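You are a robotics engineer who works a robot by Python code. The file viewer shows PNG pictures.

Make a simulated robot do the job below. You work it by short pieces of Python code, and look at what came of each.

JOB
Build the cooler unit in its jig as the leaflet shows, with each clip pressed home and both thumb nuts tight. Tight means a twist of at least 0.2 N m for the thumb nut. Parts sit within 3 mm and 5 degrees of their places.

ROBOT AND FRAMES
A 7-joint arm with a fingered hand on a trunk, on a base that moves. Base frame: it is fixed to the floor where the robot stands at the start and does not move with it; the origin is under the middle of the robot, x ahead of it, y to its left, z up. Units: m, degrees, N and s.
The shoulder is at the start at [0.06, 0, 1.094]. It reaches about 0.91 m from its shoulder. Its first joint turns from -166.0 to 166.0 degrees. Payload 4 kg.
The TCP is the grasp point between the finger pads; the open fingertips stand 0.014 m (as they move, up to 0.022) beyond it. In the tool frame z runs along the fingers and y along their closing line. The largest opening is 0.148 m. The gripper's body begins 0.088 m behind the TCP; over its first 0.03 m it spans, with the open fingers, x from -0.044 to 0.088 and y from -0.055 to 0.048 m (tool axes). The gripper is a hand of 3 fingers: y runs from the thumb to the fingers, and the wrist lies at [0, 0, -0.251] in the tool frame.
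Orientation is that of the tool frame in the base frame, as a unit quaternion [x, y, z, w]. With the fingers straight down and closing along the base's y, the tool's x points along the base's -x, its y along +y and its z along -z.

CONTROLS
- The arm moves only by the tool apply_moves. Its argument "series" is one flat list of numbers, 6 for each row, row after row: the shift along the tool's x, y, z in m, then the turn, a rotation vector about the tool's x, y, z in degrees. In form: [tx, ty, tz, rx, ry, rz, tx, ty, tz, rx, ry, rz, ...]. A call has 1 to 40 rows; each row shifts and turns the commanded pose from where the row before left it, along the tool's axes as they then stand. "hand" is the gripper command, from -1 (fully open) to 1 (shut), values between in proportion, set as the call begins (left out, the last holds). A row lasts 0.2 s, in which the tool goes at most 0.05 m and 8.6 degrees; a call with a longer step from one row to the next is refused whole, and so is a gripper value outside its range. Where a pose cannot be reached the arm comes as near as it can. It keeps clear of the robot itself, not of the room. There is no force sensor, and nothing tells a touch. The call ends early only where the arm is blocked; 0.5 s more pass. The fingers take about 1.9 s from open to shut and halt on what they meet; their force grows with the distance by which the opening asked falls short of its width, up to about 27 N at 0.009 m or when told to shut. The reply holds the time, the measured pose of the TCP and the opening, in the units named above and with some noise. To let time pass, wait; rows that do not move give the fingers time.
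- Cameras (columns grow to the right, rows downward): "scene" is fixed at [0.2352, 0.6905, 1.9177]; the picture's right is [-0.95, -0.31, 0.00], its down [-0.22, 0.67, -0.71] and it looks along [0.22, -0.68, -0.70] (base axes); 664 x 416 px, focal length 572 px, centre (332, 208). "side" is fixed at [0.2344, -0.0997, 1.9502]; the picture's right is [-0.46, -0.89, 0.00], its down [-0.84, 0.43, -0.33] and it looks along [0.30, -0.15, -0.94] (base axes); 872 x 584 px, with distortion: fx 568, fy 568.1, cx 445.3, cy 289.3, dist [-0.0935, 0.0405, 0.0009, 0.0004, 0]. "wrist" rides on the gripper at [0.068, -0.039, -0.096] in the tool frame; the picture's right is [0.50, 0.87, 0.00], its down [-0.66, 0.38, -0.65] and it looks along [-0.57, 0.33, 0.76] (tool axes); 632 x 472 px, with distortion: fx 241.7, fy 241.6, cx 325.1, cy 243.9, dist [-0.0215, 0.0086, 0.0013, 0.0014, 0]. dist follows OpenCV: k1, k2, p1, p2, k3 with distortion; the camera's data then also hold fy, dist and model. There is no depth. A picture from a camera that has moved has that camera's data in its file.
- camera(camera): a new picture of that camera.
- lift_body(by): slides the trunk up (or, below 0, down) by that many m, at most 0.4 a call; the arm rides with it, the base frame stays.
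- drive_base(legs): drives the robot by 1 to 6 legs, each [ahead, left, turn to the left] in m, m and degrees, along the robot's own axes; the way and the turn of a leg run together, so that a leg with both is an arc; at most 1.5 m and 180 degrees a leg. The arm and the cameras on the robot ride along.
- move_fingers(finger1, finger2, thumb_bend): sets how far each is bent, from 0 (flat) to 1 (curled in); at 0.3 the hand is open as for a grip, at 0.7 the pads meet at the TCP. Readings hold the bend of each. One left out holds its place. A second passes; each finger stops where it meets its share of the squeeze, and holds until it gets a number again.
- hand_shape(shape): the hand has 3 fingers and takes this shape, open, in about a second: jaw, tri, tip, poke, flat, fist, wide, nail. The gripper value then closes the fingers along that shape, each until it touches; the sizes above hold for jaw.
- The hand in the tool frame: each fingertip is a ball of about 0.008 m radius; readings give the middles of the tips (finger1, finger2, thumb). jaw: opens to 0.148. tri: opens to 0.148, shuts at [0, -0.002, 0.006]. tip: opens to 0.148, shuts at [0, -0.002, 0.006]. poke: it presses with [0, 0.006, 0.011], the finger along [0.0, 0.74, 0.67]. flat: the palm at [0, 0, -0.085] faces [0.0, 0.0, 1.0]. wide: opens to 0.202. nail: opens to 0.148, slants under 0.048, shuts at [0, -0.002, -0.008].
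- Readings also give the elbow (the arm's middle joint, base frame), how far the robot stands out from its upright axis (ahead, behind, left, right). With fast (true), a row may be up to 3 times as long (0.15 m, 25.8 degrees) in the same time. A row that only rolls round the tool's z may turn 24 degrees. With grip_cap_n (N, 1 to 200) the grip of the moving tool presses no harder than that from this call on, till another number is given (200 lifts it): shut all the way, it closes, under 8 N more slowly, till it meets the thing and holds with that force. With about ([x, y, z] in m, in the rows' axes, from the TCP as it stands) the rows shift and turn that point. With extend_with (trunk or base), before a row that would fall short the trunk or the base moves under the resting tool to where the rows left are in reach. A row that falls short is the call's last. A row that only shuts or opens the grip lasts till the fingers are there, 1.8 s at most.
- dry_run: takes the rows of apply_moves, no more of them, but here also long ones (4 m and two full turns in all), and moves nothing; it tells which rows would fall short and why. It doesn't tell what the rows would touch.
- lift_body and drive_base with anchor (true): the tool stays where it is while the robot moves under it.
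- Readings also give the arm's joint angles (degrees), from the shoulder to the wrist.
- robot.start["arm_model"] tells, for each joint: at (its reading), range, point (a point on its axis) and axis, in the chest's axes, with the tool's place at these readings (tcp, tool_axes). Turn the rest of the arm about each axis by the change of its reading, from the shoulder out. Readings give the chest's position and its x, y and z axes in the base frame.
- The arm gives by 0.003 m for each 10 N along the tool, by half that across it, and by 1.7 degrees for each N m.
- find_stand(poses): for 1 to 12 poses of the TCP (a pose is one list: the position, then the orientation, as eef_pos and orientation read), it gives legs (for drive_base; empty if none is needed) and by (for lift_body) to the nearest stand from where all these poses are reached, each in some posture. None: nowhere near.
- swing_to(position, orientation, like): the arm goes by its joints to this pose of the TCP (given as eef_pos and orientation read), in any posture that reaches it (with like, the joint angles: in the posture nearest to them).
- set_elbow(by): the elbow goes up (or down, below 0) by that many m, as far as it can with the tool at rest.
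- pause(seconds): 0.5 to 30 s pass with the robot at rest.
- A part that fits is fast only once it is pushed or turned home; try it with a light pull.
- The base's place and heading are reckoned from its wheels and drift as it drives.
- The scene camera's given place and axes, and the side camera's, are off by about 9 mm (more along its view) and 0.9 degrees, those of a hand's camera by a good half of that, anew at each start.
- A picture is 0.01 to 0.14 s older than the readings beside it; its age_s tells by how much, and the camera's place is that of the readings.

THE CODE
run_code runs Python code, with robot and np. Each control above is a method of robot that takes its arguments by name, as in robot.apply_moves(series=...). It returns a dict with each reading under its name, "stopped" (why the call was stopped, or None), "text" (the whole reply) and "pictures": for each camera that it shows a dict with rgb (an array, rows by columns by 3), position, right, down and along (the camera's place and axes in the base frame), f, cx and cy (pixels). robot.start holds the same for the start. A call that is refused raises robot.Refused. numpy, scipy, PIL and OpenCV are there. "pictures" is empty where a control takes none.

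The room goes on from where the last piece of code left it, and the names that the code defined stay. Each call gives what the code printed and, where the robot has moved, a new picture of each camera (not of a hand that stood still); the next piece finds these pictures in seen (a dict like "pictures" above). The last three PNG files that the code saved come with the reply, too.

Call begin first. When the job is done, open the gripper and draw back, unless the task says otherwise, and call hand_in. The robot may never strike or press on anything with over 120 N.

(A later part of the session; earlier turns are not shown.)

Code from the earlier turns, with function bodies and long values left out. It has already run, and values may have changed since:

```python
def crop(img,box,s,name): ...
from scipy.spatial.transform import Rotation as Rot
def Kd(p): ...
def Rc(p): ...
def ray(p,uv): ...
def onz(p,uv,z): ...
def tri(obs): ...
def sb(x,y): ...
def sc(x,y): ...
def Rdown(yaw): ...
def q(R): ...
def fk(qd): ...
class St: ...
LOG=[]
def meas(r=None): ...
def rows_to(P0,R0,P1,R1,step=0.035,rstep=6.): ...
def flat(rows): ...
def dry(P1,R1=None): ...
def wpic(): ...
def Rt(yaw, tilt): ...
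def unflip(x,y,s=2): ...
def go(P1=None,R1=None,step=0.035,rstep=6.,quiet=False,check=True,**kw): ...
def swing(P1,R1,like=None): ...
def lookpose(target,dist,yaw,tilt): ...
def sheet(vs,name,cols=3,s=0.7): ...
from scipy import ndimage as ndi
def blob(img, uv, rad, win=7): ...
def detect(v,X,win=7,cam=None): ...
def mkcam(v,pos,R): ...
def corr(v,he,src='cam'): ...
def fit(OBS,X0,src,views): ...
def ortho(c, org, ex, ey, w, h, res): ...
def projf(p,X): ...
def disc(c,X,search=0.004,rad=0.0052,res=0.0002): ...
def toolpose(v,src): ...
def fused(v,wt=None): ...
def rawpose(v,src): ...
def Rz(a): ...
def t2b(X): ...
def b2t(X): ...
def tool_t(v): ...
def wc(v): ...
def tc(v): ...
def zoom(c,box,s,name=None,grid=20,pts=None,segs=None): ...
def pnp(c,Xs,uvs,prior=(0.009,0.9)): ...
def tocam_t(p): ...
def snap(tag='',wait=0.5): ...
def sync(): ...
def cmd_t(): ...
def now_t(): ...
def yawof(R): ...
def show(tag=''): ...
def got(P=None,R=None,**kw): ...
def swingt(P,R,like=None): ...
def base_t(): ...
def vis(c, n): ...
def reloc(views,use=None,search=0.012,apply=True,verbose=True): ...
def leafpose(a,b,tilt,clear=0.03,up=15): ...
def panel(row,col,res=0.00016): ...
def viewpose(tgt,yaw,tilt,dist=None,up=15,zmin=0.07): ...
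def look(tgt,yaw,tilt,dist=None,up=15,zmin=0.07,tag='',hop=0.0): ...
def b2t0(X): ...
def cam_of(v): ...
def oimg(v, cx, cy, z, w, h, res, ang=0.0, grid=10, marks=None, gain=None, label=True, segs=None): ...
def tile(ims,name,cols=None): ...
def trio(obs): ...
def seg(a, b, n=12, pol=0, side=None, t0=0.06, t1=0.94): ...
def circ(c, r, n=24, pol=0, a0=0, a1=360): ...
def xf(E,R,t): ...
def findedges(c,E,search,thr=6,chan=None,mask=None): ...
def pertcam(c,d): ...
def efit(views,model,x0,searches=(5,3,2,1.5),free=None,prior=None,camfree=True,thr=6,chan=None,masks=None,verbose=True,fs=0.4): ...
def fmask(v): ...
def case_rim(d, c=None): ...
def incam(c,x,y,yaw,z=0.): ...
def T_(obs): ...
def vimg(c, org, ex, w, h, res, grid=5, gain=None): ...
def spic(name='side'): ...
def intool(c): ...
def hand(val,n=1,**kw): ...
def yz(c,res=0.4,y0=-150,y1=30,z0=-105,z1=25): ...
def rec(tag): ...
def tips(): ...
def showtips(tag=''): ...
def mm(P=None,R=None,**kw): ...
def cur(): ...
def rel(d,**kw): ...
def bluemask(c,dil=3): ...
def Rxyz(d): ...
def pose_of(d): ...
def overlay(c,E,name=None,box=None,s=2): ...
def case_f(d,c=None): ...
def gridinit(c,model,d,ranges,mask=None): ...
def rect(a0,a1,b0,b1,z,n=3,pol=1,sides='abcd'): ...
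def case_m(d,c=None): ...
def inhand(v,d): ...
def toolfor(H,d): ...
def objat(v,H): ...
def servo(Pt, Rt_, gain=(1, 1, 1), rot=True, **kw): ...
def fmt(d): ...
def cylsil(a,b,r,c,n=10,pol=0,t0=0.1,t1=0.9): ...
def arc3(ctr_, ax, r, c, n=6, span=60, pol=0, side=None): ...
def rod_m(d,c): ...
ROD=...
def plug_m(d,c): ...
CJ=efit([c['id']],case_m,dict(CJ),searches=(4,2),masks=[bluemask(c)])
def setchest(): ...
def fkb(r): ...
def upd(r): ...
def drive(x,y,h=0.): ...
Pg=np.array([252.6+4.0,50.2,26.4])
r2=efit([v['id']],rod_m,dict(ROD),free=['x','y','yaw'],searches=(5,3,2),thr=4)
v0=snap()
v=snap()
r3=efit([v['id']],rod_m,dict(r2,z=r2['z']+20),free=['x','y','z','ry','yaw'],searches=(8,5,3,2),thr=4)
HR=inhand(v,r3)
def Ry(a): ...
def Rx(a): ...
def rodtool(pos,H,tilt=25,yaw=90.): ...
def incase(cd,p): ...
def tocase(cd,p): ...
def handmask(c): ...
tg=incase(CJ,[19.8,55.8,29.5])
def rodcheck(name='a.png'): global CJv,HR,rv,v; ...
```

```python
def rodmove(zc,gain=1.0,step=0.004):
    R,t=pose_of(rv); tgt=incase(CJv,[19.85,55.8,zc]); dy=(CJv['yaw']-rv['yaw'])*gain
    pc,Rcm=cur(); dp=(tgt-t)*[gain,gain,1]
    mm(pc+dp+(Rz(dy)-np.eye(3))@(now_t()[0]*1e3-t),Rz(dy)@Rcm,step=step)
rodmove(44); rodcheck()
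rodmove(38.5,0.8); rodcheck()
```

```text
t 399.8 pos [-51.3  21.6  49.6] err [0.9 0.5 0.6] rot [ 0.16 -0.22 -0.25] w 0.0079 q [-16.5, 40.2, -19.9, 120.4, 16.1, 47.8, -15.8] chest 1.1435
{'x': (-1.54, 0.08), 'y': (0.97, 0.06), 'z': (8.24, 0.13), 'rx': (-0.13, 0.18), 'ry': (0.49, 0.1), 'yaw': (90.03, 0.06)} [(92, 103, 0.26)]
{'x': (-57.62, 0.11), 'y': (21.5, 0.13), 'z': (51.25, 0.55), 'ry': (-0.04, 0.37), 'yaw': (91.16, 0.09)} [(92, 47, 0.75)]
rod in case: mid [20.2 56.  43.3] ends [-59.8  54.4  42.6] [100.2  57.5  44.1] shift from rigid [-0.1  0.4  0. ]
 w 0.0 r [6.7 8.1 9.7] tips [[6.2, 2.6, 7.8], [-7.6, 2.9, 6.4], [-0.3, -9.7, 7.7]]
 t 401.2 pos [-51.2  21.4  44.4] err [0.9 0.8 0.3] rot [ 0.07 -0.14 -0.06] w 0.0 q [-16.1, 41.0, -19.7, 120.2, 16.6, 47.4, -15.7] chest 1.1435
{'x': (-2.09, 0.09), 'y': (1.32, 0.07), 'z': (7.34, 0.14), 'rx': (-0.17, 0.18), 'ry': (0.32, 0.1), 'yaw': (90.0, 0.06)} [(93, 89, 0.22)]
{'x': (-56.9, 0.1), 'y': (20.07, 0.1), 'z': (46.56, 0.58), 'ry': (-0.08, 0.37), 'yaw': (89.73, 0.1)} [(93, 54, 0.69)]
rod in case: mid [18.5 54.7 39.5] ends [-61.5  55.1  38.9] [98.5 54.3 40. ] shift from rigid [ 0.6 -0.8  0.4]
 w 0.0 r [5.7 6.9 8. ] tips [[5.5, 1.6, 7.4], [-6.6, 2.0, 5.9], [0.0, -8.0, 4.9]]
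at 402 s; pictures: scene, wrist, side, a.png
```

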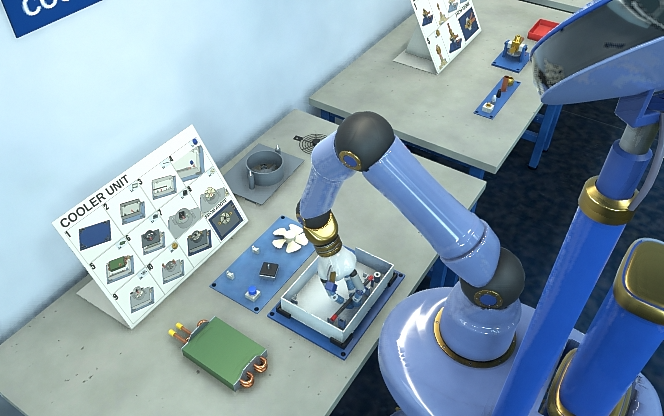

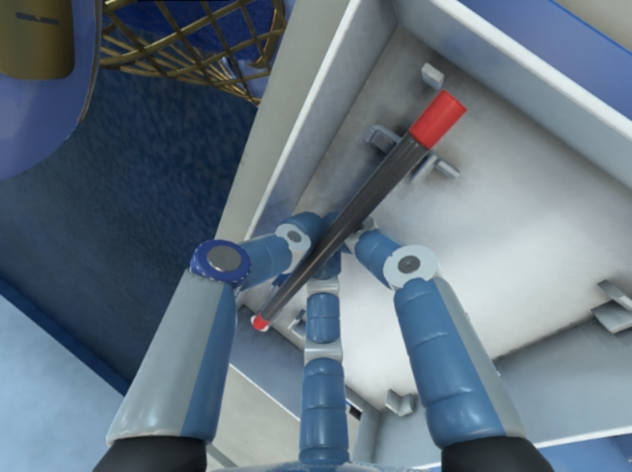

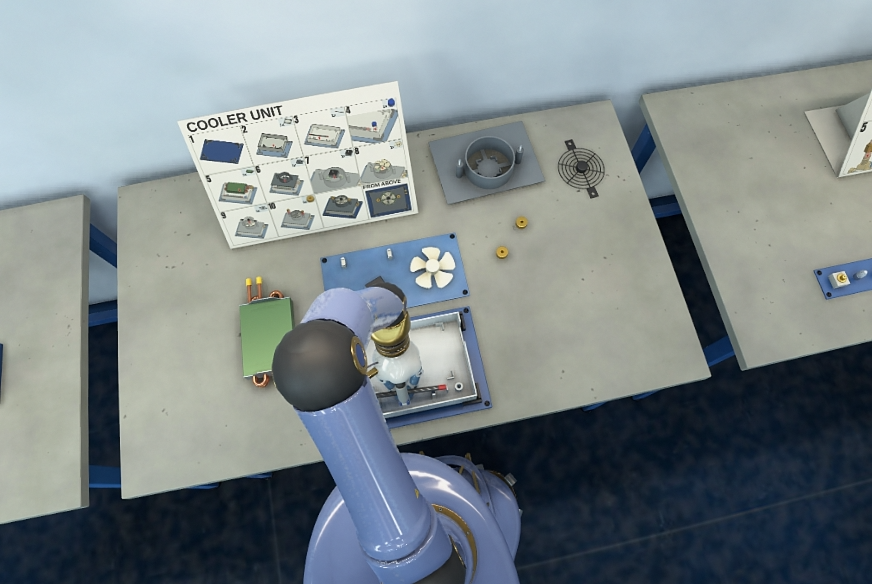

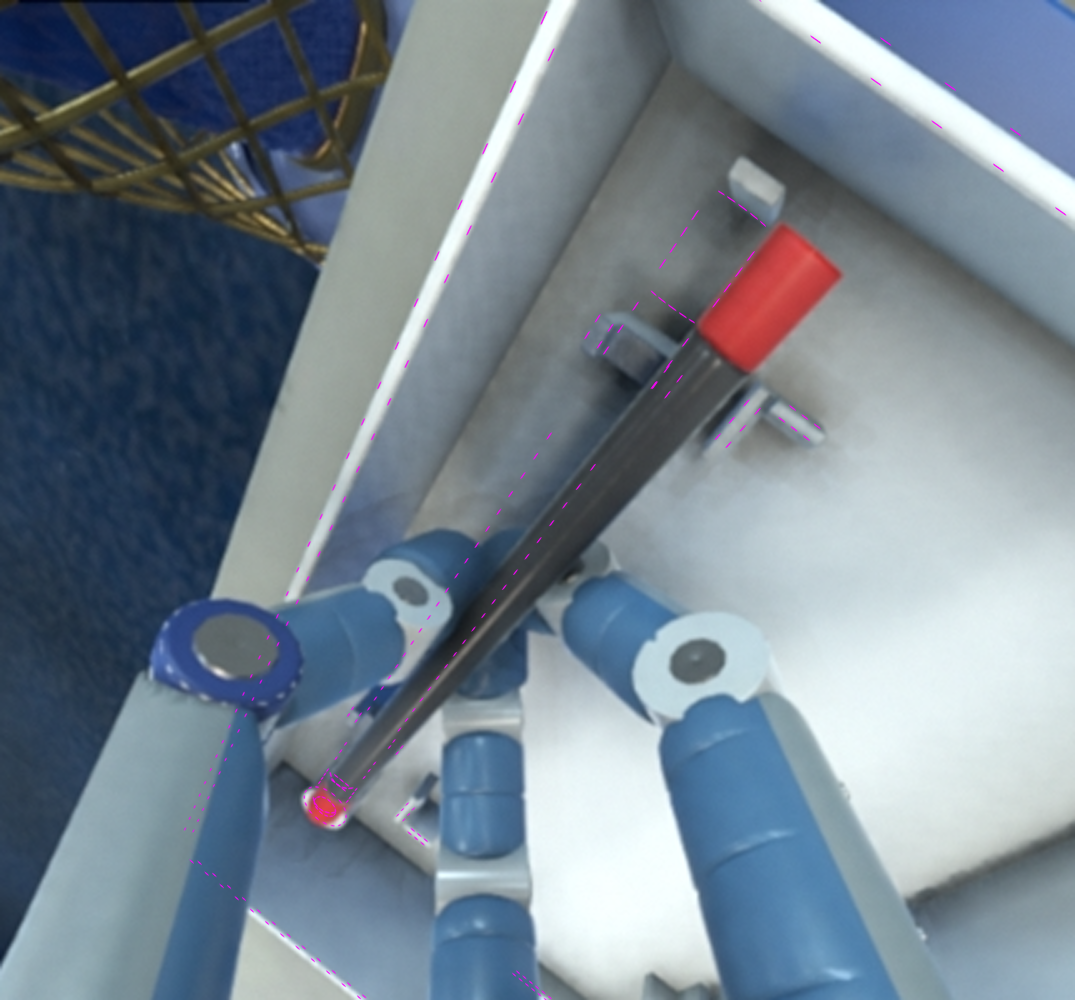

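```python
def redblobs(c,minarea=15):
    im=c['rgb'].astype(float); s=im[...,0]-(im[...,1]+im[...,2])/2; m=s>55
    lab,n=ndi.label(m); out=[]
    for i in range(1,n+1):
        mi=lab==i
        if mi.sum()>=minarea: cy,cx=ndi.center_of_mass(mi); out.append((cx,cy,int(mi.sum())))
    return out
def rodinit(v,zg):
    c=wc(v); b=sorted(redblobs(c),key=lambda x:-x[2])[:2]; print(b)
    ps=[onz(c,x[:2],zg/1e3)*1e3 for x in b]; o=c['position']*1e3
    k=146/np.linalg.norm(ps[0]-ps[1]); ps=[o+(p-o)*k for p in ps]; ps.sort(key=lambda p:p[1]); ax=(ps[1]-ps[0])/146; t=(ps[0]+ps[1])/2
    return dict(ROD,x=t[0],y=t[1],z=t[2],yaw=np.degrees(np.arctan2(ax[1],ax[0])),ry=-np.degrees(np.arcsin(ax[2])))
RF=['x','y','z','ry','yaw']
for i in (91,92,93):
    try:
        o=rodinit(i,55); rv=efit([i],rod_m,o,free=RF,searches=(6,4,3,2),thr=4)
        R,t=pose_of(rv); print(i,'rod in case: mid',np.round(tocase(CJv,t),1),'ends',np.round(tocase(CJv,t-80*R[:,0]),1),np.round(tocase(CJv,t+80*R[:,0]),1),'in hand',inhand(i,rv)[1],inhand(i,rv)[0][:,0])
    except Exception as e: print(e)
tile([zoom(wc(i),(200,50,480,350),2.4,grid=0) for i in (91,92)],'a.png')
overlay(93,rod_m(rv,wc(93)),'b.png',box=(200,50,480,350),s=3);
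for L_ in LOG[-7:]: print(L_['t'],L_['grip_width'],L_['fingertips'])
```

```text
[(np.float64(414.14285714285717), np.float64(99.80597014925372), 1407), (np.float64(259.5652173913044), np.float64(317.53416149068323), 161)]
{'x': (-58.24, 0.07), 'y': (22.36, 0.08), 'z': (68.65, 0.45), 'ry': (0.1, 0.37), 'yaw': (89.63, 0.08)} [(91, 86, 0.28)]
91 rod in case: mid [20.7 56.  61.6] ends [-59.3  56.5  61.3] [100.7  55.4  61.9] in hand [-0.6009 -6.7453 -0.5504] [ 1.     -0.0049  0.0053]
[(np.float64(433.1662721893491), np.float64(115.9621301775148), 1690), (np.float64(259.55479452054794), np.float64(320.8013698630137), 146)]
{'x': (-52.49, 0.06), 'y': (20.92, 0.07), 'z': (57.58, 0.42), 'ry': (-2.48, 0.33), 'yaw': (87.36, 0.06)} [(92, 88, 0.41)]
92 rod in case: mid [19.3 50.2 50.5] ends [-60.5  53.9  46.6] [99.2 46.5 54.4] in hand [-0.7085 -4.2565 -6.9816] [ 0.9983  0.0199 -0.0549]
[(np.float64(436.9079790331974), np.float64(118.95107746068724), 1717), (np.float64(259.31944444444446), np.float64(322.9513888888889), 144)]
{'x': (-51.38, 0.06), 'y': (20.53, 0.06), 'z': (53.93, 0.38), 'ry': (-2.66, 0.31), 'yaw': (86.23, 0.06)} [(93, 88, 0.39)]
93 rod in case: mid [19.  49.1 46.8] ends [-60.8  54.4  42.7] [98.7 43.9 51. ] in hand [-0.7418 -3.8762 -8.693 ] [ 0.9978  0.0234 -0.0615]
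396.4 0.009 [[0.0051, 0.0041, 0.005], [-0.005, 0.0035, 0.0045], [0.0003, -0.0148, 0.0051]]
397.8 0.0091 [[0.0051, 0.0031, 0.0057], [-0.0052, 0.0025, 0.0053], [0.0003, -0.0148, 0.0051]]
398.3 0.0091 [[0.0051, 0.0031, 0.0057], [-0.0052, 0.0025, 0.0053], [0.0003, -0.0148, 0.0051]]
399.8 0.0079 [[0.0044, 0.0006, 0.004], [-0.0054, 0.0018, 0.0045], [-0.0001, -0.0101, 0.0032]]
400.3 0.0 [[0.0062, 0.0026, 0.0078], [-0.0076, 0.0029, 0.0064], [-0.0003, -0.0097, 0.0077]]
401.2 0.0 [[0.0055, 0.0016, 0.0074], [-0.0066, 0.002, 0.0059], [0.0, -0.008, 0.0049]]
401.7 0.0 [[0.0055, 0.0016, 0.0074], [-0.0066, 0.002, 0.0059], [0.0, -0.008, 0.0049]]
at 402 s; pictures: a.png, b.png
```

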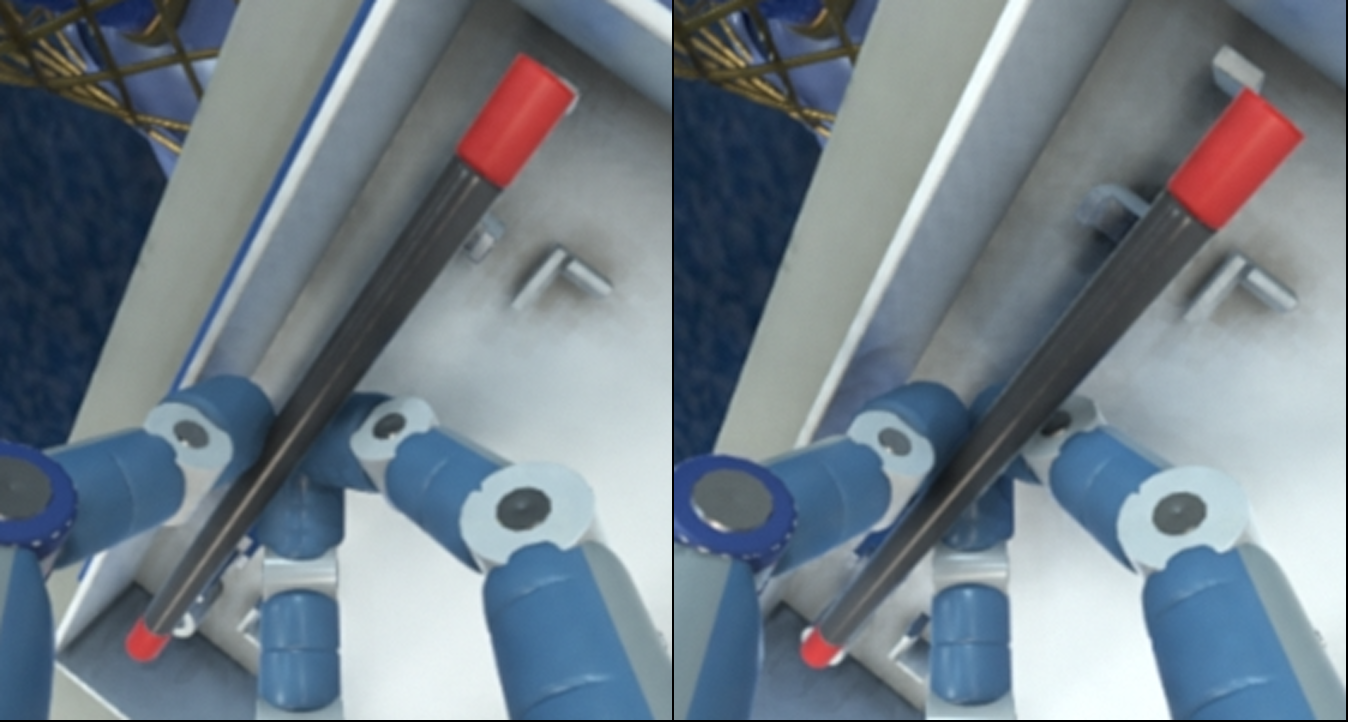

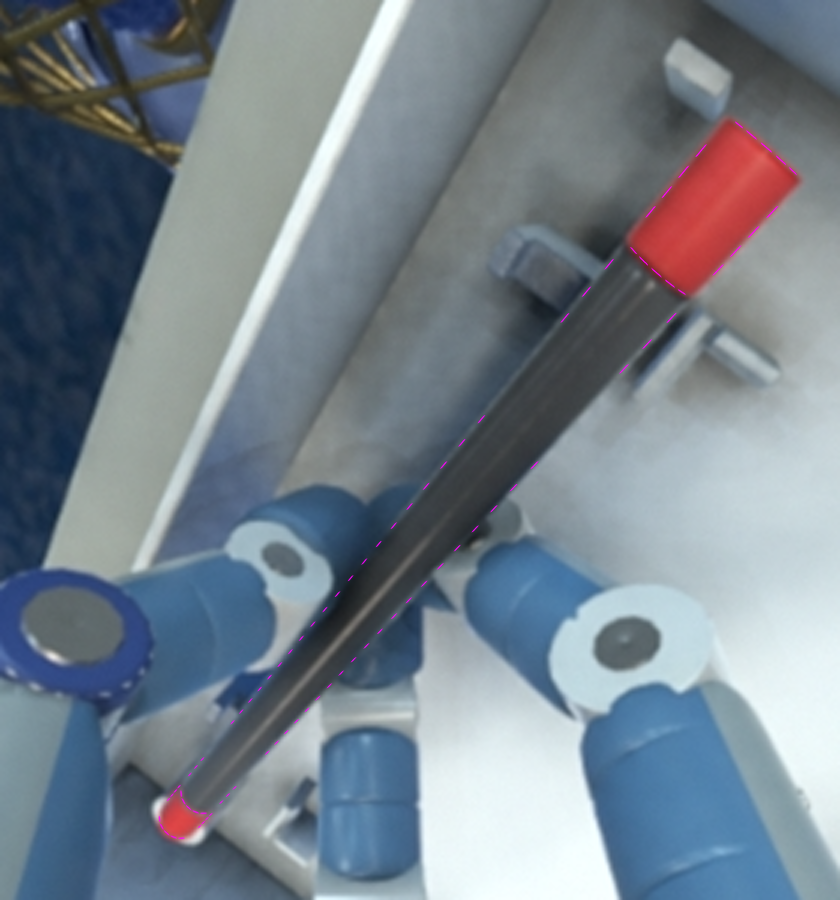

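```python
def rodcheck(name='a.png',zg=None):
    global HR,CJv,rv,v
    v=snap(); CJv=efit([v['id']],case_m,dict(CJ),searches=(5,3,2),masks=[handmask(v)],prior=dict(z=0.5,rx=0.15,ry=0.15),verbose=False)
    o=objat(v,HR); ax=tool_t(v)[1]@HR[0][:,0]
    o=dict(ROD,x=o['x'],y=o['y'],z=o['z'],yaw=np.degrees(np.arctan2(ax[1],ax[0])),ry=-np.degrees(np.arcsin(ax[2])))
    o2=gridinit(v['id'],rod_m,o,dict(x=np.arange(-4,4.1,1),yaw=np.arange(-3,3.1,1),y=np.arange(-2,2.1,2)))
    rv=efit([v['id']],rod_m,o2,free=RF,searches=(6,4,3,2),thr=4)
    R,t=pose_of(rv); print('rod in case: mid',np.round(tocase(CJv,t),1),'ends',np.round(tocase(CJv,t-80*R[:,0]),1),np.round(tocase(CJv,t+80*R[:,0]),1),'shift from rigid',np.round(t-[o['x'],o['y'],o['z']],1))
    HR=inhand(v,rv)
    overlay(v['id'],np.vstack([rod_m(rv,wc(v)),case_m(CJv)]),name,box=(180,30,520,380),s=2.5); showtips()
def rodmove(zc,gain=1.0,step=0.003):
    R,t=pose_of(rv); tgt=incase(CJv,[19.85,55.8,zc]); dR=Rot.from_rotvec(Rot.align_vectors([Rz(CJv['yaw'])[:,0]],[R[:,0]])[0].as_rotvec()*gain).as_matrix()
    pc,Rcm=cur(); dp=(tgt-t)*[gain,gain,1]
    mm(pc+dp+(dR-np.eye(3))@(now_t()[0]*1e3-t),dR@Rcm,step=step,rstep=1.0)
CJ=dict(x=-1.7,y=1.2,z=8.0,rx=0,ry=0,yaw=90.05)
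HR=inhand(93,rv)
rel([0,0,3],step=0.002); rodcheck()
rodmove(47); rodcheck()
```

```text
t 402.4 pos [-50.8  21.4  48.5] err [1.3 0.7 1.4] rot [ 0.08 -0.19 -0.07] w 0.0 q [-16.2, 40.5, -19.8, 120.2, 16.4, 47.8, -15.5] chest 1.1435
{'x': (-51.05, 0.06), 'y': (20.66, 0.06), 'z': (57.64, 0.38), 'ry': (-2.64, 0.3), 'yaw': (86.26, 0.06)} [(94, 87, 0.35)]
rod in case: mid [19.3 49.2 49.9] ends [-60.5  54.4  46. ] [99.  43.9 53.7] shift from rigid [-0.  -0.   0.2]
 w 0.0 r [5.7 6.9 8. ] tips [[5.5, 1.6, 7.4], [-6.6, 2.0, 5.9], [0.0, -8.0, 4.9]]
 t 404.3 pos [-57.6  20.7  45. ] err [ 1.2 -0.1  0.8] rot [ 0.02 -0.13 -0.08] w 0.0 q [-19.6, 40.7, -20.7, 121.6, 13.6, 45.9, -13.9] chest 1.1435
{'x': (-57.04, 0.07), 'y': (20.51, 0.07), 'z': (54.43, 0.43), 'ry': (0.28, 0.33), 'yaw': (89.95, 0.06)} [(95, 86, 0.4)]
rod in case: mid [19.1 55.5 46. ] ends [-60.9  55.5  46.3] [99.1 55.6 45.8] shift from rigid [-0.   0.  -0.2]
 w 0.0 r [5.7 6.9 8. ] tips [[5.5, 1.6, 7.4], [-6.6, 2.0, 5.9], [0.0, -8.0, 4.9]]
at 405 s; pictures: scene, wrist, side, a.png
```

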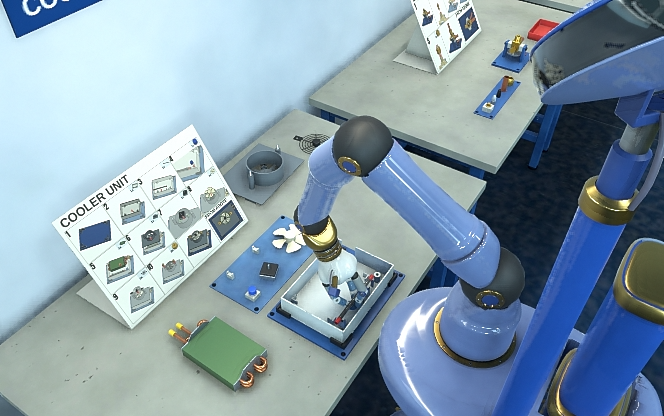

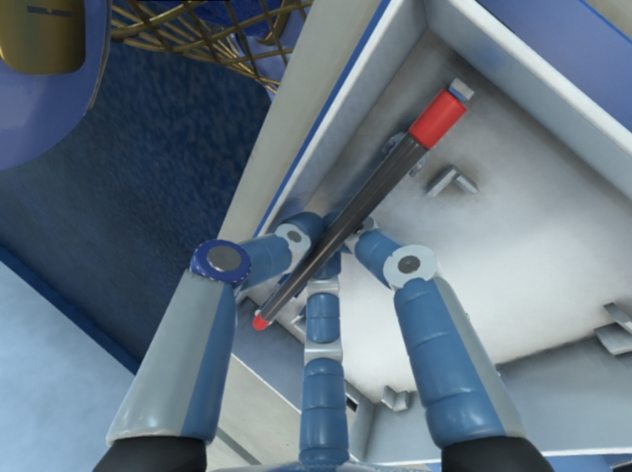

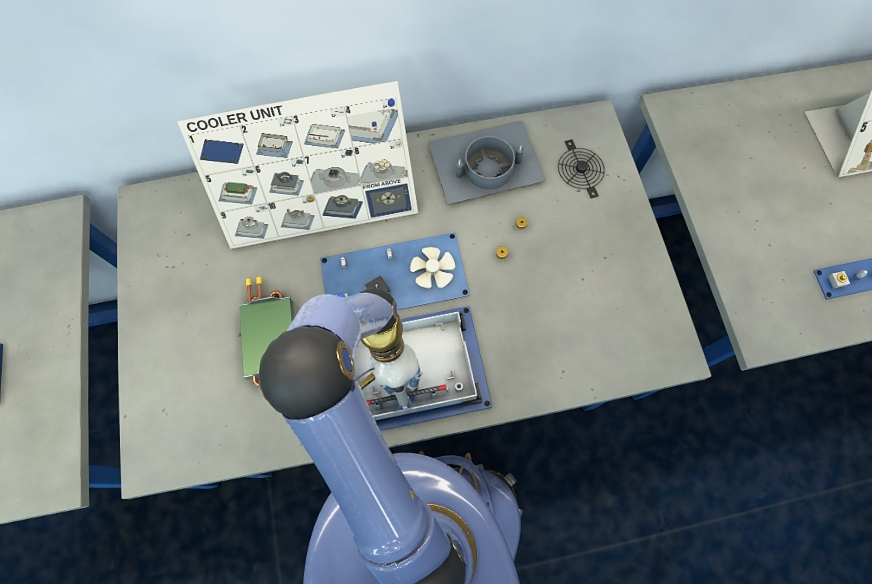

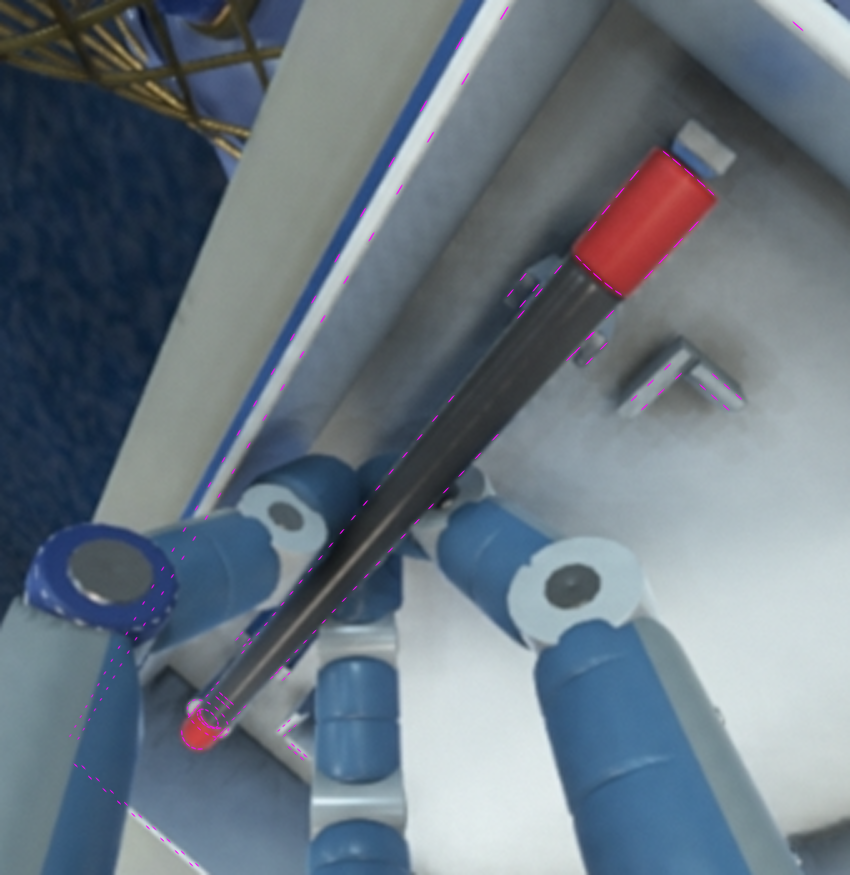

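```python
def turnabout(pt,dR,**kw):
    pc,Rcm=cur(); return mm(pc+(dR-np.eye(3))@(now_t()[0]*1e3-np.array(pt)),dR@Rcm,**kw)
turnabout(pose_of(rv)[1],Ry(5),rstep=1.0); rodcheck()
rodmove(38.5); rodcheck()
rodmove(37.5,0.8); rodcheck()
```

```text
t 406.1 pos [-58.9  20.2  45.2] err [ 0.7 -0.6  1. ] rot [-0.09 -0.35 -0.04] w 0.0 q [-19.1, 43.6, -20.5, 117.6, 12.8, 51.8, -13.5] chest 1.1435
{'x': (-58.28, 0.07), 'y': (20.09, 0.07), 'z': (54.3, 0.42), 'ry': (0.4, 0.33), 'yaw': (90.04, 0.07)} [(96, 85, 0.48)]
rod in case: mid [19.1 56.1 46.5] ends [-60.9  56.   46.6] [99.1 56.1 46.4] shift from rigid [-0.  0. -0.]
 w 0.0 r [5.7 6.9 8. ] tips [[5.5, 1.6, 7.4], [-6.6, 2.0, 5.9], [0.0, -8.0, 4.9]]
 t 407.7 pos [-58.4  21.9  36.6] err [1.  0.3 0.3] rot [-0.1  -0.06 -0.04] w 0.0 q [-18.5, 45.0, -19.8, 117.0, 13.4, 51.2, -13.9] chest 1.1435
{'x': (-53.55, 0.09), 'y': (20.38, 0.29), 'z': (42.42, 1.1), 'ry': (3.25, 0.83), 'yaw': (90.17, 0.09)} [(97, 63, 0.31)]
rod in case: mid [19.1 51.7 34.7] ends [-60.7  51.4  39.1] [99.  52.  30.4] shift from rigid [ 4.1 -1.1 -3.7]
 w 0.0 r [5.7 6.9 8. ] tips [[5.5, 1.6, 7.4], [-6.6, 2.0, 5.9], [0.0, -8.0, 4.9]]
 t 409.3 pos [-61.3  23.5  40.3] err [1.3 1.  1.2] rot [ 0.07 -0.18  0.21] w 0.0 q [-16.3, 43.8, -18.6, 117.9, 14.2, 51.2, -16.7] chest 1.1435
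{'x': (-61.03, 0.07), 'y': (22.6, 0.07), 'z': (49.04, 0.43), 'ry': (-2.5, 0.35), 'yaw': (90.26, 0.06)} [(98, 87, 0.33)]
rod in case: mid [21.4 58.6 41. ] ends [-58.5  58.2  37.2] [101.3  59.   44.7] shift from rigid [-3.9  1.   3.1]
 w 0.0 r [5.7 6.9 8. ] tips [[5.5, 1.6, 7.4], [-6.6, 2.0, 5.9], [0.0, -8.0, 4.9]]
at 410 s; pictures: scene, wrist, side, a.png
```

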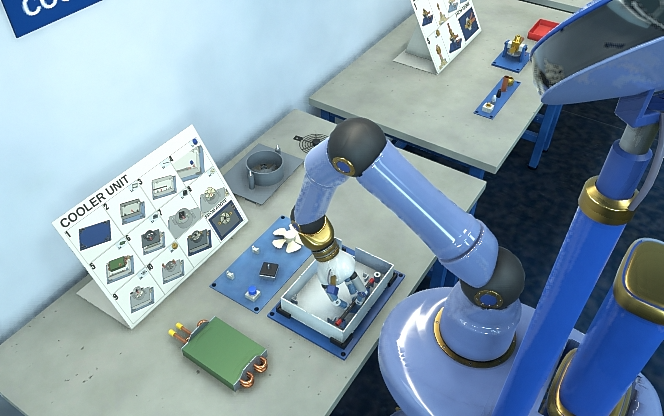

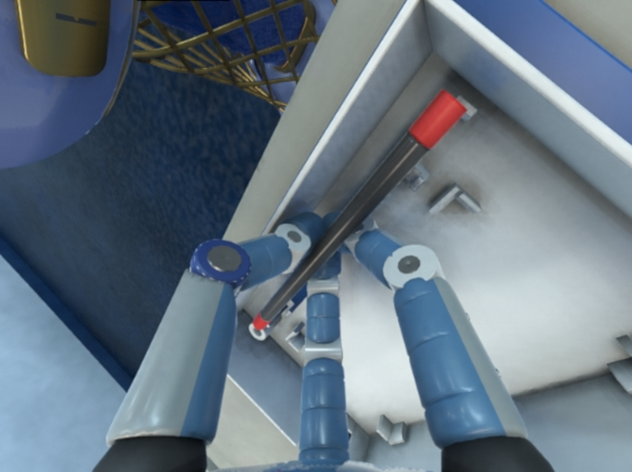

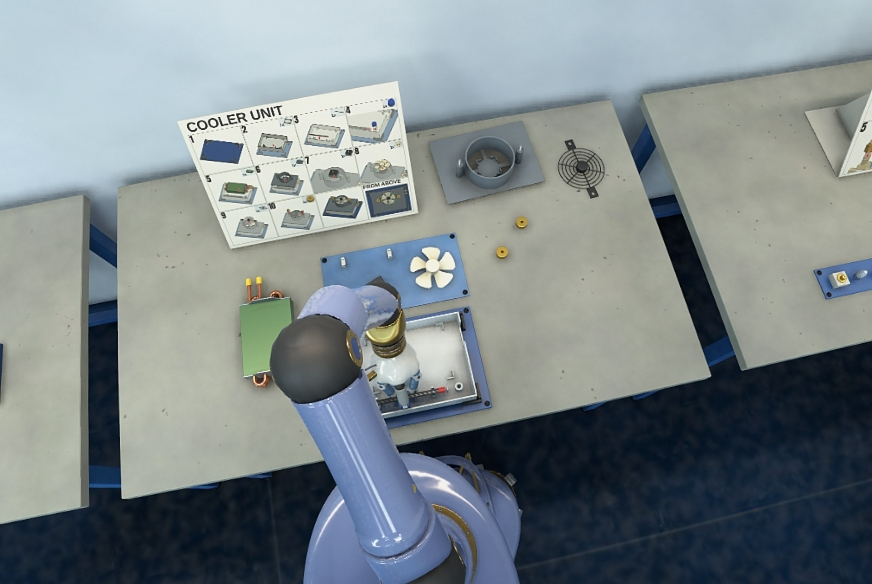

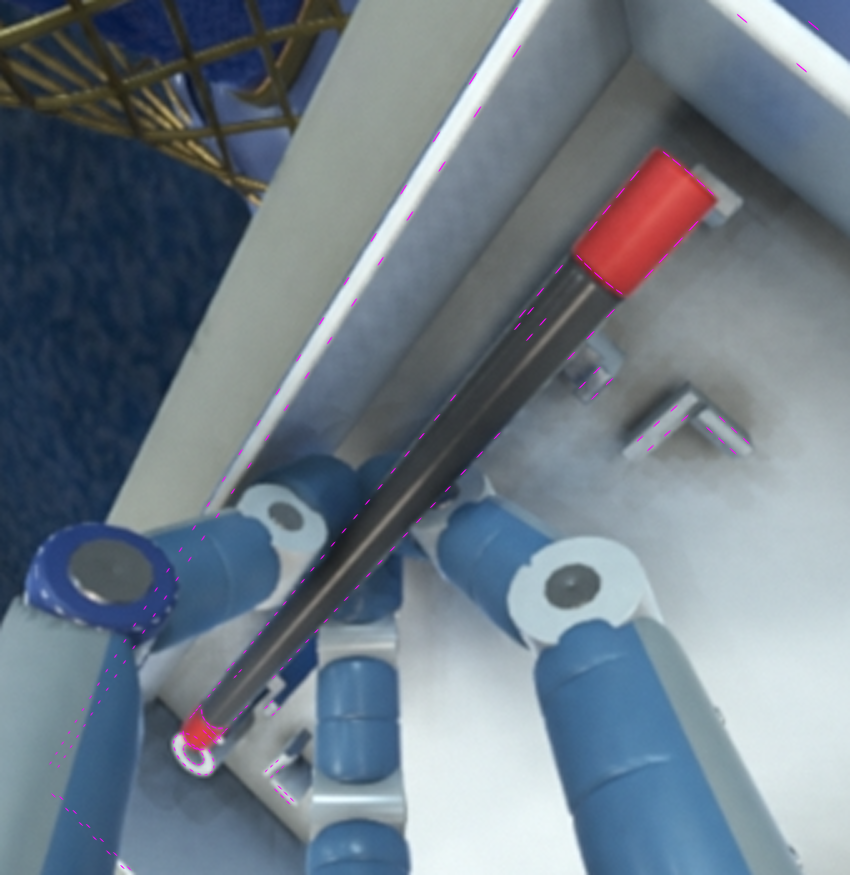

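```python
def rodcheck(name='a.png',upd_H=False):
    global HR,CJv,rv,v
    v=snap(); CJv=efit([v['id']],case_m,dict(CJ),searches=(5,3,2),masks=[handmask(v)],prior=dict(z=0.5,rx=0.15,ry=0.15),verbose=False)
    o=objat(v,HR); ax=tool_t(v)[1]@HR[0][:,0]
    o=dict(ROD,x=o['x'],y=o['y'],z=o['z'],yaw=np.degrees(np.arctan2(ax[1],ax[0])),ry=-np.degrees(np.arcsin(ax[2])))
    rv=efit([v['id']],rod_m,o,free=RF,searches=(4,3,2),thr=4,verbose=False)
    R,t=pose_of(rv); print('rod in case: mid',np.round(tocase(CJv,t),1),'ends',np.round(tocase(CJv,t-80*R[:,0]),1),np.round(tocase(CJv,t+80*R[:,0]),1),'shift from rigid',np.round(t-[o['x'],o['y'],o['z']],1),'caps',np.round(redblobs(v),1).tolist())
    if upd_H: HR=inhand(v,rv)
    overlay(v['id'],np.vstack([rod_m(rv,wc(v)),case_m(CJv)]),name,box=(180,30,520,380),s=2.5)
rodcheck()
rodmove(40); rodcheck()
rodmove(38,0.7); rodcheck()
```

```text
rod in case: mid [21.4 58.7 41. ] ends [-58.5  58.3  37. ] [101.3  59.   44.9] shift from rigid [ 0.  -0.   0.2] caps [[437.2, 119.0, 1668.0], [259.3, 322.9, 141.0]]
 t 411.3 pos [-59.2  21.2  38.1] err [ 0.5  0.7 -0. ] rot [-0.1  -0.03 -0.09] w 0.0 q [-19.1, 45.0, -20.7, 117.2, 14.2, 51.4, -14.4] chest 1.1437
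rod in case: mid [20.  56.4 39.4] ends [-60.   56.8  39.6] [100.   56.1  39.1] shift from rigid [-0.1 -0.   0.1] caps [[437.2, 119.3, 1617.0], [259.2, 322.8, 145.0]]
 t 412.2 pos [-57.3  21.3  36.2] err [ 1.9  0.9 -0.6] rot [-0.28 -0.11 -0.25] w 0.0 q [-19.0, 45.3, -20.7, 116.8, 14.3, 51.4, -14.5] chest 1.1437
rod in case: mid [19.7 54.7 38.8] ends [-60.3  55.   38.8] [99.7 54.3 38.8] shift from rigid [0.1 0.  0.3] caps [[437.2, 119.3, 1657.0], [259.3, 322.8, 144.0]]
at 413 s; pictures: scene, wrist, side, a.png
```

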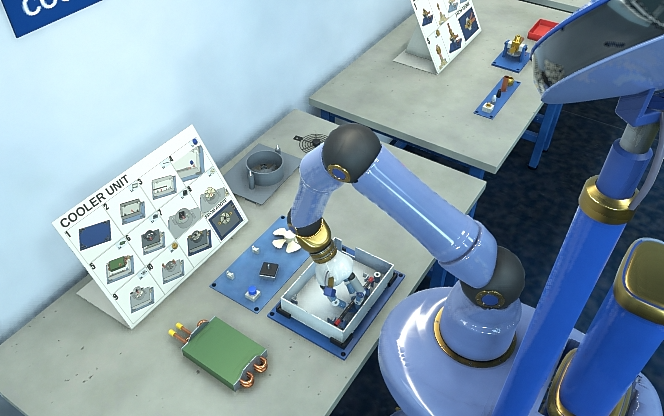

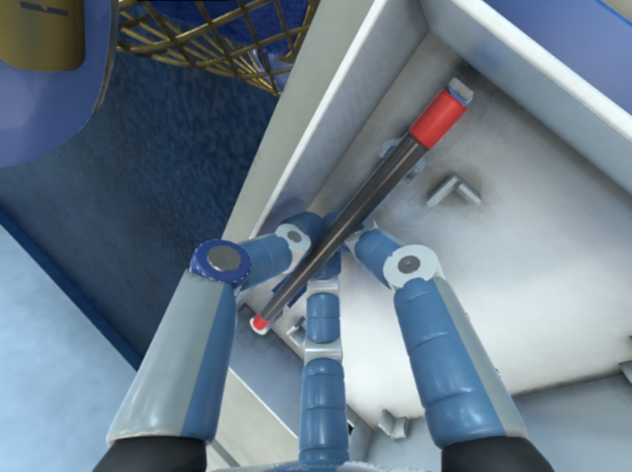

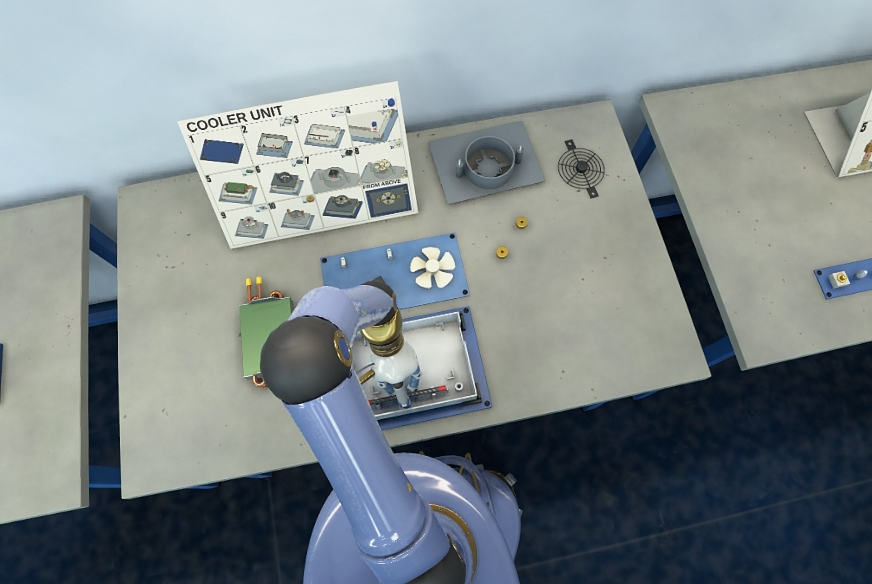

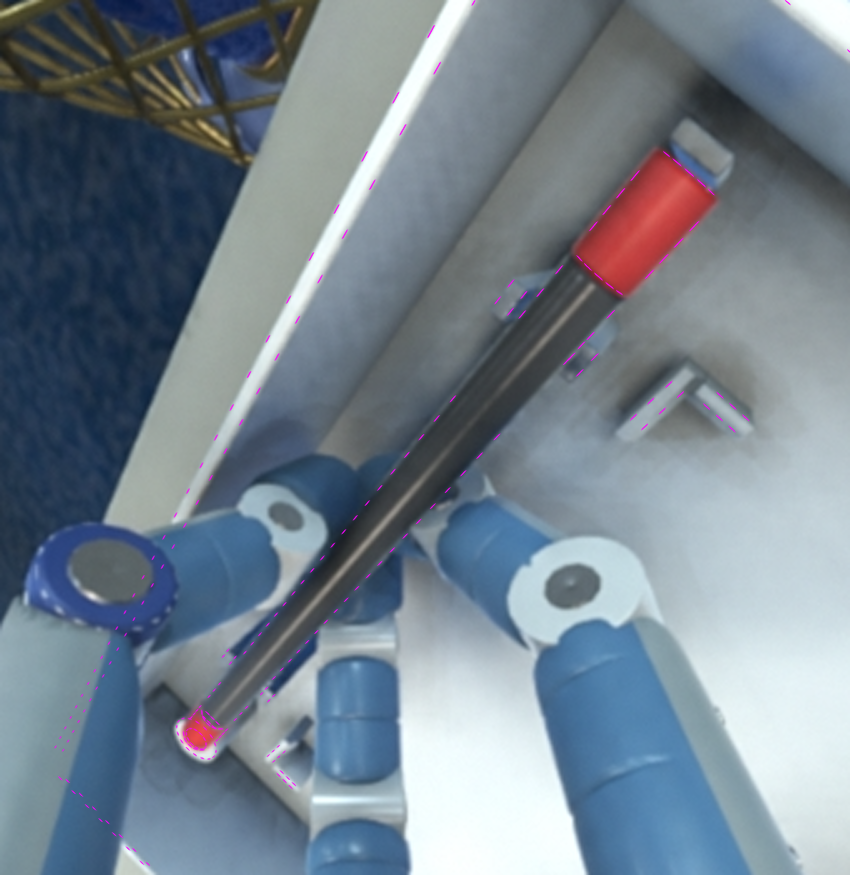

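```python
rel([-0.7,0,-2.5],step=0.002); rodcheck()
ref=np.array(redblobs(v))[:,:2]
for i in range(3):
    rel([0,0,-2.5],step=0.002); rodcheck()
    b=np.array(redblobs(v))[:,:2]
    if b.shape!=ref.shape or np.abs(b-ref).max()>1.5: break
showtips()
```

```text
t 413.6 pos [-57.9  20.8  35. ] err [2.  0.4 0.8] rot [-0.26 -0.12 -0.26] w 0.0 q [-18.9, 45.5, -20.6, 116.9, 14.4, 51.1, -14.6] chest 1.1437
rod in case: mid [19.6 55.6 35.7] ends [-60.4  56.   35.8] [99.6 55.3 35.7] shift from rigid [0.1 0.  0.2] caps [[437.4, 119.3, 1583.0], [259.4, 323.0, 137.0]]
 t 414.9 pos [-58.1  21.4  32.3] err [1.8 0.9 0.6] rot [-0.26 -0.11 -0.25] w 0.0 q [-18.8, 45.9, -20.4, 116.8, 14.5, 50.8, -14.6] chest 1.1437
rod in case: mid [19.3 55.9 34.2] ends [-60.7  55.9  33.8] [99.3 55.9 34.5] shift from rigid [0.2 0.1 0.7] caps [[436.9, 118.8, 1596.0], [259.5, 323.7, 142.0]]
 t 416.0 pos [-58.7  20.6  29.6] err [1.2 0.2 0.3] rot [-0.27 -0.04 -0.24] w 0.0 q [-18.7, 46.3, -20.3, 116.8, 14.6, 50.5, -14.7] chest 1.1437
rod in case: mid [19.5 55.9 31.8] ends [-60.5  55.9  31.3] [99.5 55.8 32.4] shift from rigid [0.2 0.1 0.6] caps [[437.1, 119.1, 1573.0], [260.0, 323.3, 134.0]]
 t 417.4 pos [-59.4  20.5  27.3] err [0.6 0.1 0.5] rot [-0.25 -0.11 -0.37] w 0.0 q [-18.5, 46.6, -20.1, 116.8, 14.8, 50.1, -14.7] chest 1.1437
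rod in case: mid [19.4 55.2 31.6] ends [-60.6  55.1  31. ] [99.4 55.3 32.2] shift from rigid [1.3 0.1 2.9] caps [[438.8, 120.8, 1724.0], [259.1, 327.0, 137.0]]
 w 0.0 r [5.7 6.9 8. ] tips [[5.5, 1.6, 7.4], [-6.6, 2.0, 5.9], [0.0, -8.0, 4.9]]
at 418 s; pictures: scene, wrist, side, a.png
```

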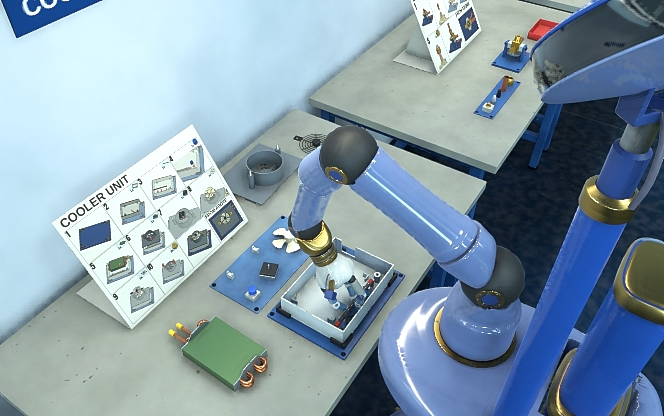

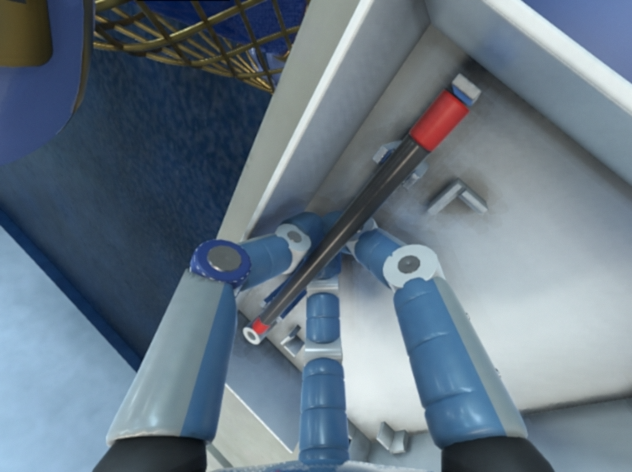

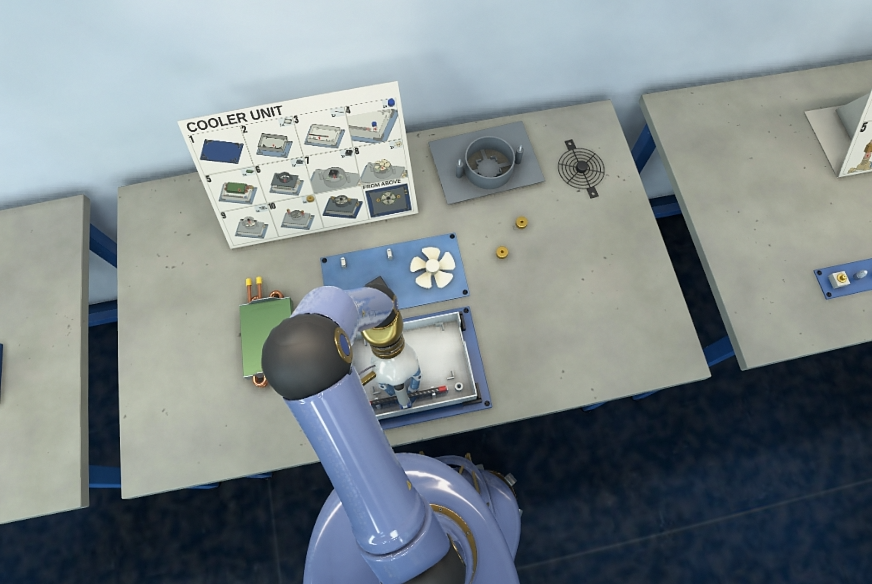

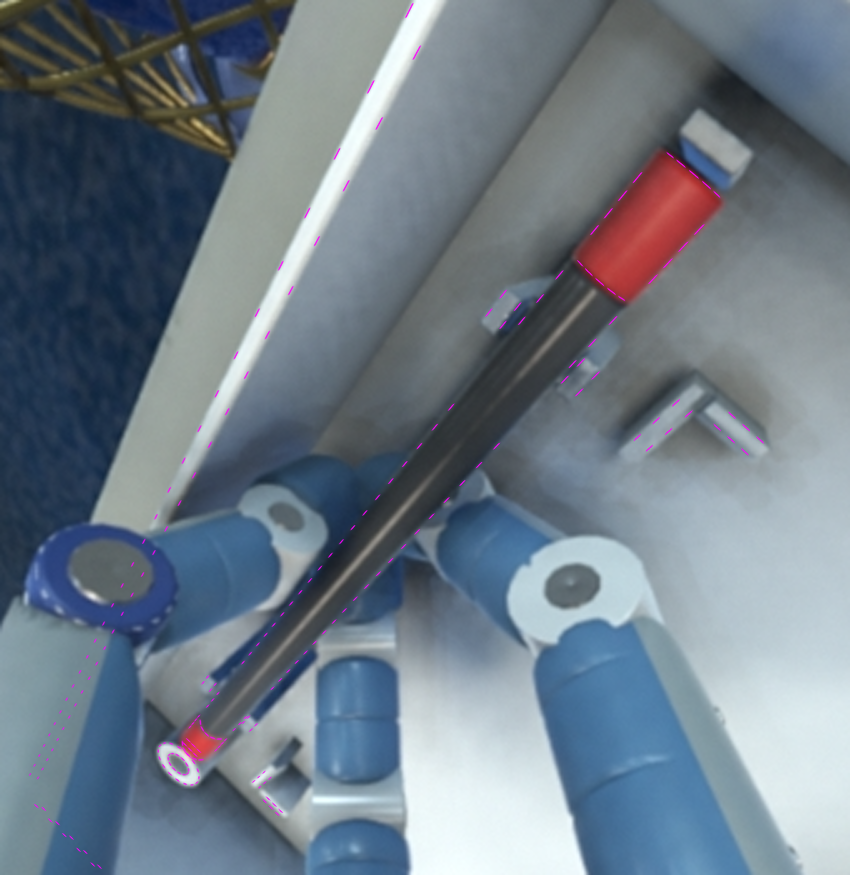

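```python
def fing(f=None,t=None,f2=None):
    kw={}
    if f is not None: kw['finger1']=float(f); kw['finger2']=float(f if f2 is None else f2)
    if t is not None: kw['thumb_bend']=float(t)
    upd(robot.move_fingers(**kw)); showtips()
def rodnow(name=None):
    global v,CJv,rv
    v=snap(); CJv=efit([v['id']],case_m,dict(CJ),searches=(5,3,2),masks=[handmask(v)],prior=dict(z=0.5,rx=0.15,ry=0.15),verbose=False)
    t=incase(CJv,[19.6,55.8,31]); rv=efit([v['id']],rod_m,dict(ROD,x=t[0],y=t[1],z=t[2],yaw=CJv['yaw'],ry=0),free=RF,searches=(5,3,2),thr=4,verbose=False)
    R,t=pose_of(rv); print('rod in case: mid',np.round(tocase(CJv,t),1),'ends',np.round(tocase(CJv,t-80*R[:,0]),1),np.round(tocase(CJv,t+80*R[:,0]),1))
    if name: overlay(v['id'],np.vstack([rod_m(rv,wc(v)),case_m(CJv)]),name,box=(180,30,520,380),s=2.5)
rel([-1.0,0,2],step=0.002); fing(0.65,0.69); rodnow()
rel([0,0,4],step=0.002); fing(0.59); rodnow()
rel([0,0,6],step=0.002); fing(0.54); rodnow()
rel([0,0,6],step=0.002); fing(0.49); rodnow('a.png')
```

```text
t 418.4 pos [-60.5  20.2  27.9] err [ 0.5 -0.3 -0.8] rot [-0.22 -0.1  -0.35] w 0.0 q [-18.5, 46.4, -20.2, 117.1, 14.7, 50.1, -14.8] chest 1.1437
 w 0.0089 r [16.7 18.7 10.8] tips [[14.9, 7.5, 3.9], [-16.8, 8.3, 4.2], [-0.4, -10.8, 5.9]]
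rod in case: mid [19.  55.4 31.4] ends [-61.   55.2  30.9] [99.  55.6 32. ]
 t 421.1 pos [-59.9  20.3  33.3] err [ 1.1 -0.2  0.6] rot [-0.22 -0.11 -0.32] w 0.0108 q [-18.7, 45.6, -20.4, 117.2, 14.4, 50.7, -14.6] chest 1.1437
 w 0.0188 r [28.3 28.2  8.8] tips [[24.6, 14.0, 5.9], [-24.6, 13.7, 5.5], [-0.4, -8.8, 6.7]]
rod in case: mid [19.  55.3 32.2] ends [-61.   55.2  30.8] [99.  55.3 33.5]
 t 423.5 pos [-59.7  20.   38.3] err [ 1.3 -0.4 -0.4] rot [-0.32 -0.19 -0.36] w 0.0201 q [-18.9, 44.8, -20.7, 117.4, 14.1, 51.2, -14.4] chest 1.1437
 w 0.0278 r [36.9 37.   8.8] tips [[31.5, 19.3, 5.3], [-32.2, 18.2, 6.1], [-0.4, -8.8, 6.7]]
rod in case: mid [19.  55.5 30.9] ends [-61.   55.2  30.9] [99.  55.7 31. ]
 t 426.0 pos [-60.1  19.9  45. ] err [ 0.9 -0.6  0.2] rot [-0.27 -0.23 -0.31] w 0.0283 q [-19.1, 43.8, -21.0, 117.7, 13.7, 51.9, -14.3] chest 1.1437
 w 0.0371 r [46.4 46.5  8.8] tips [[40.3, 22.9, 5.8], [-40.2, 23.3, 6.8], [-0.4, -8.8, 6.7]]
rod in case: mid [19.  55.4 31.6] ends [-61.   55.2  30.7] [99.  55.7 32.4]
at 427 s; pictures: scene, wrist, side, a.png
```

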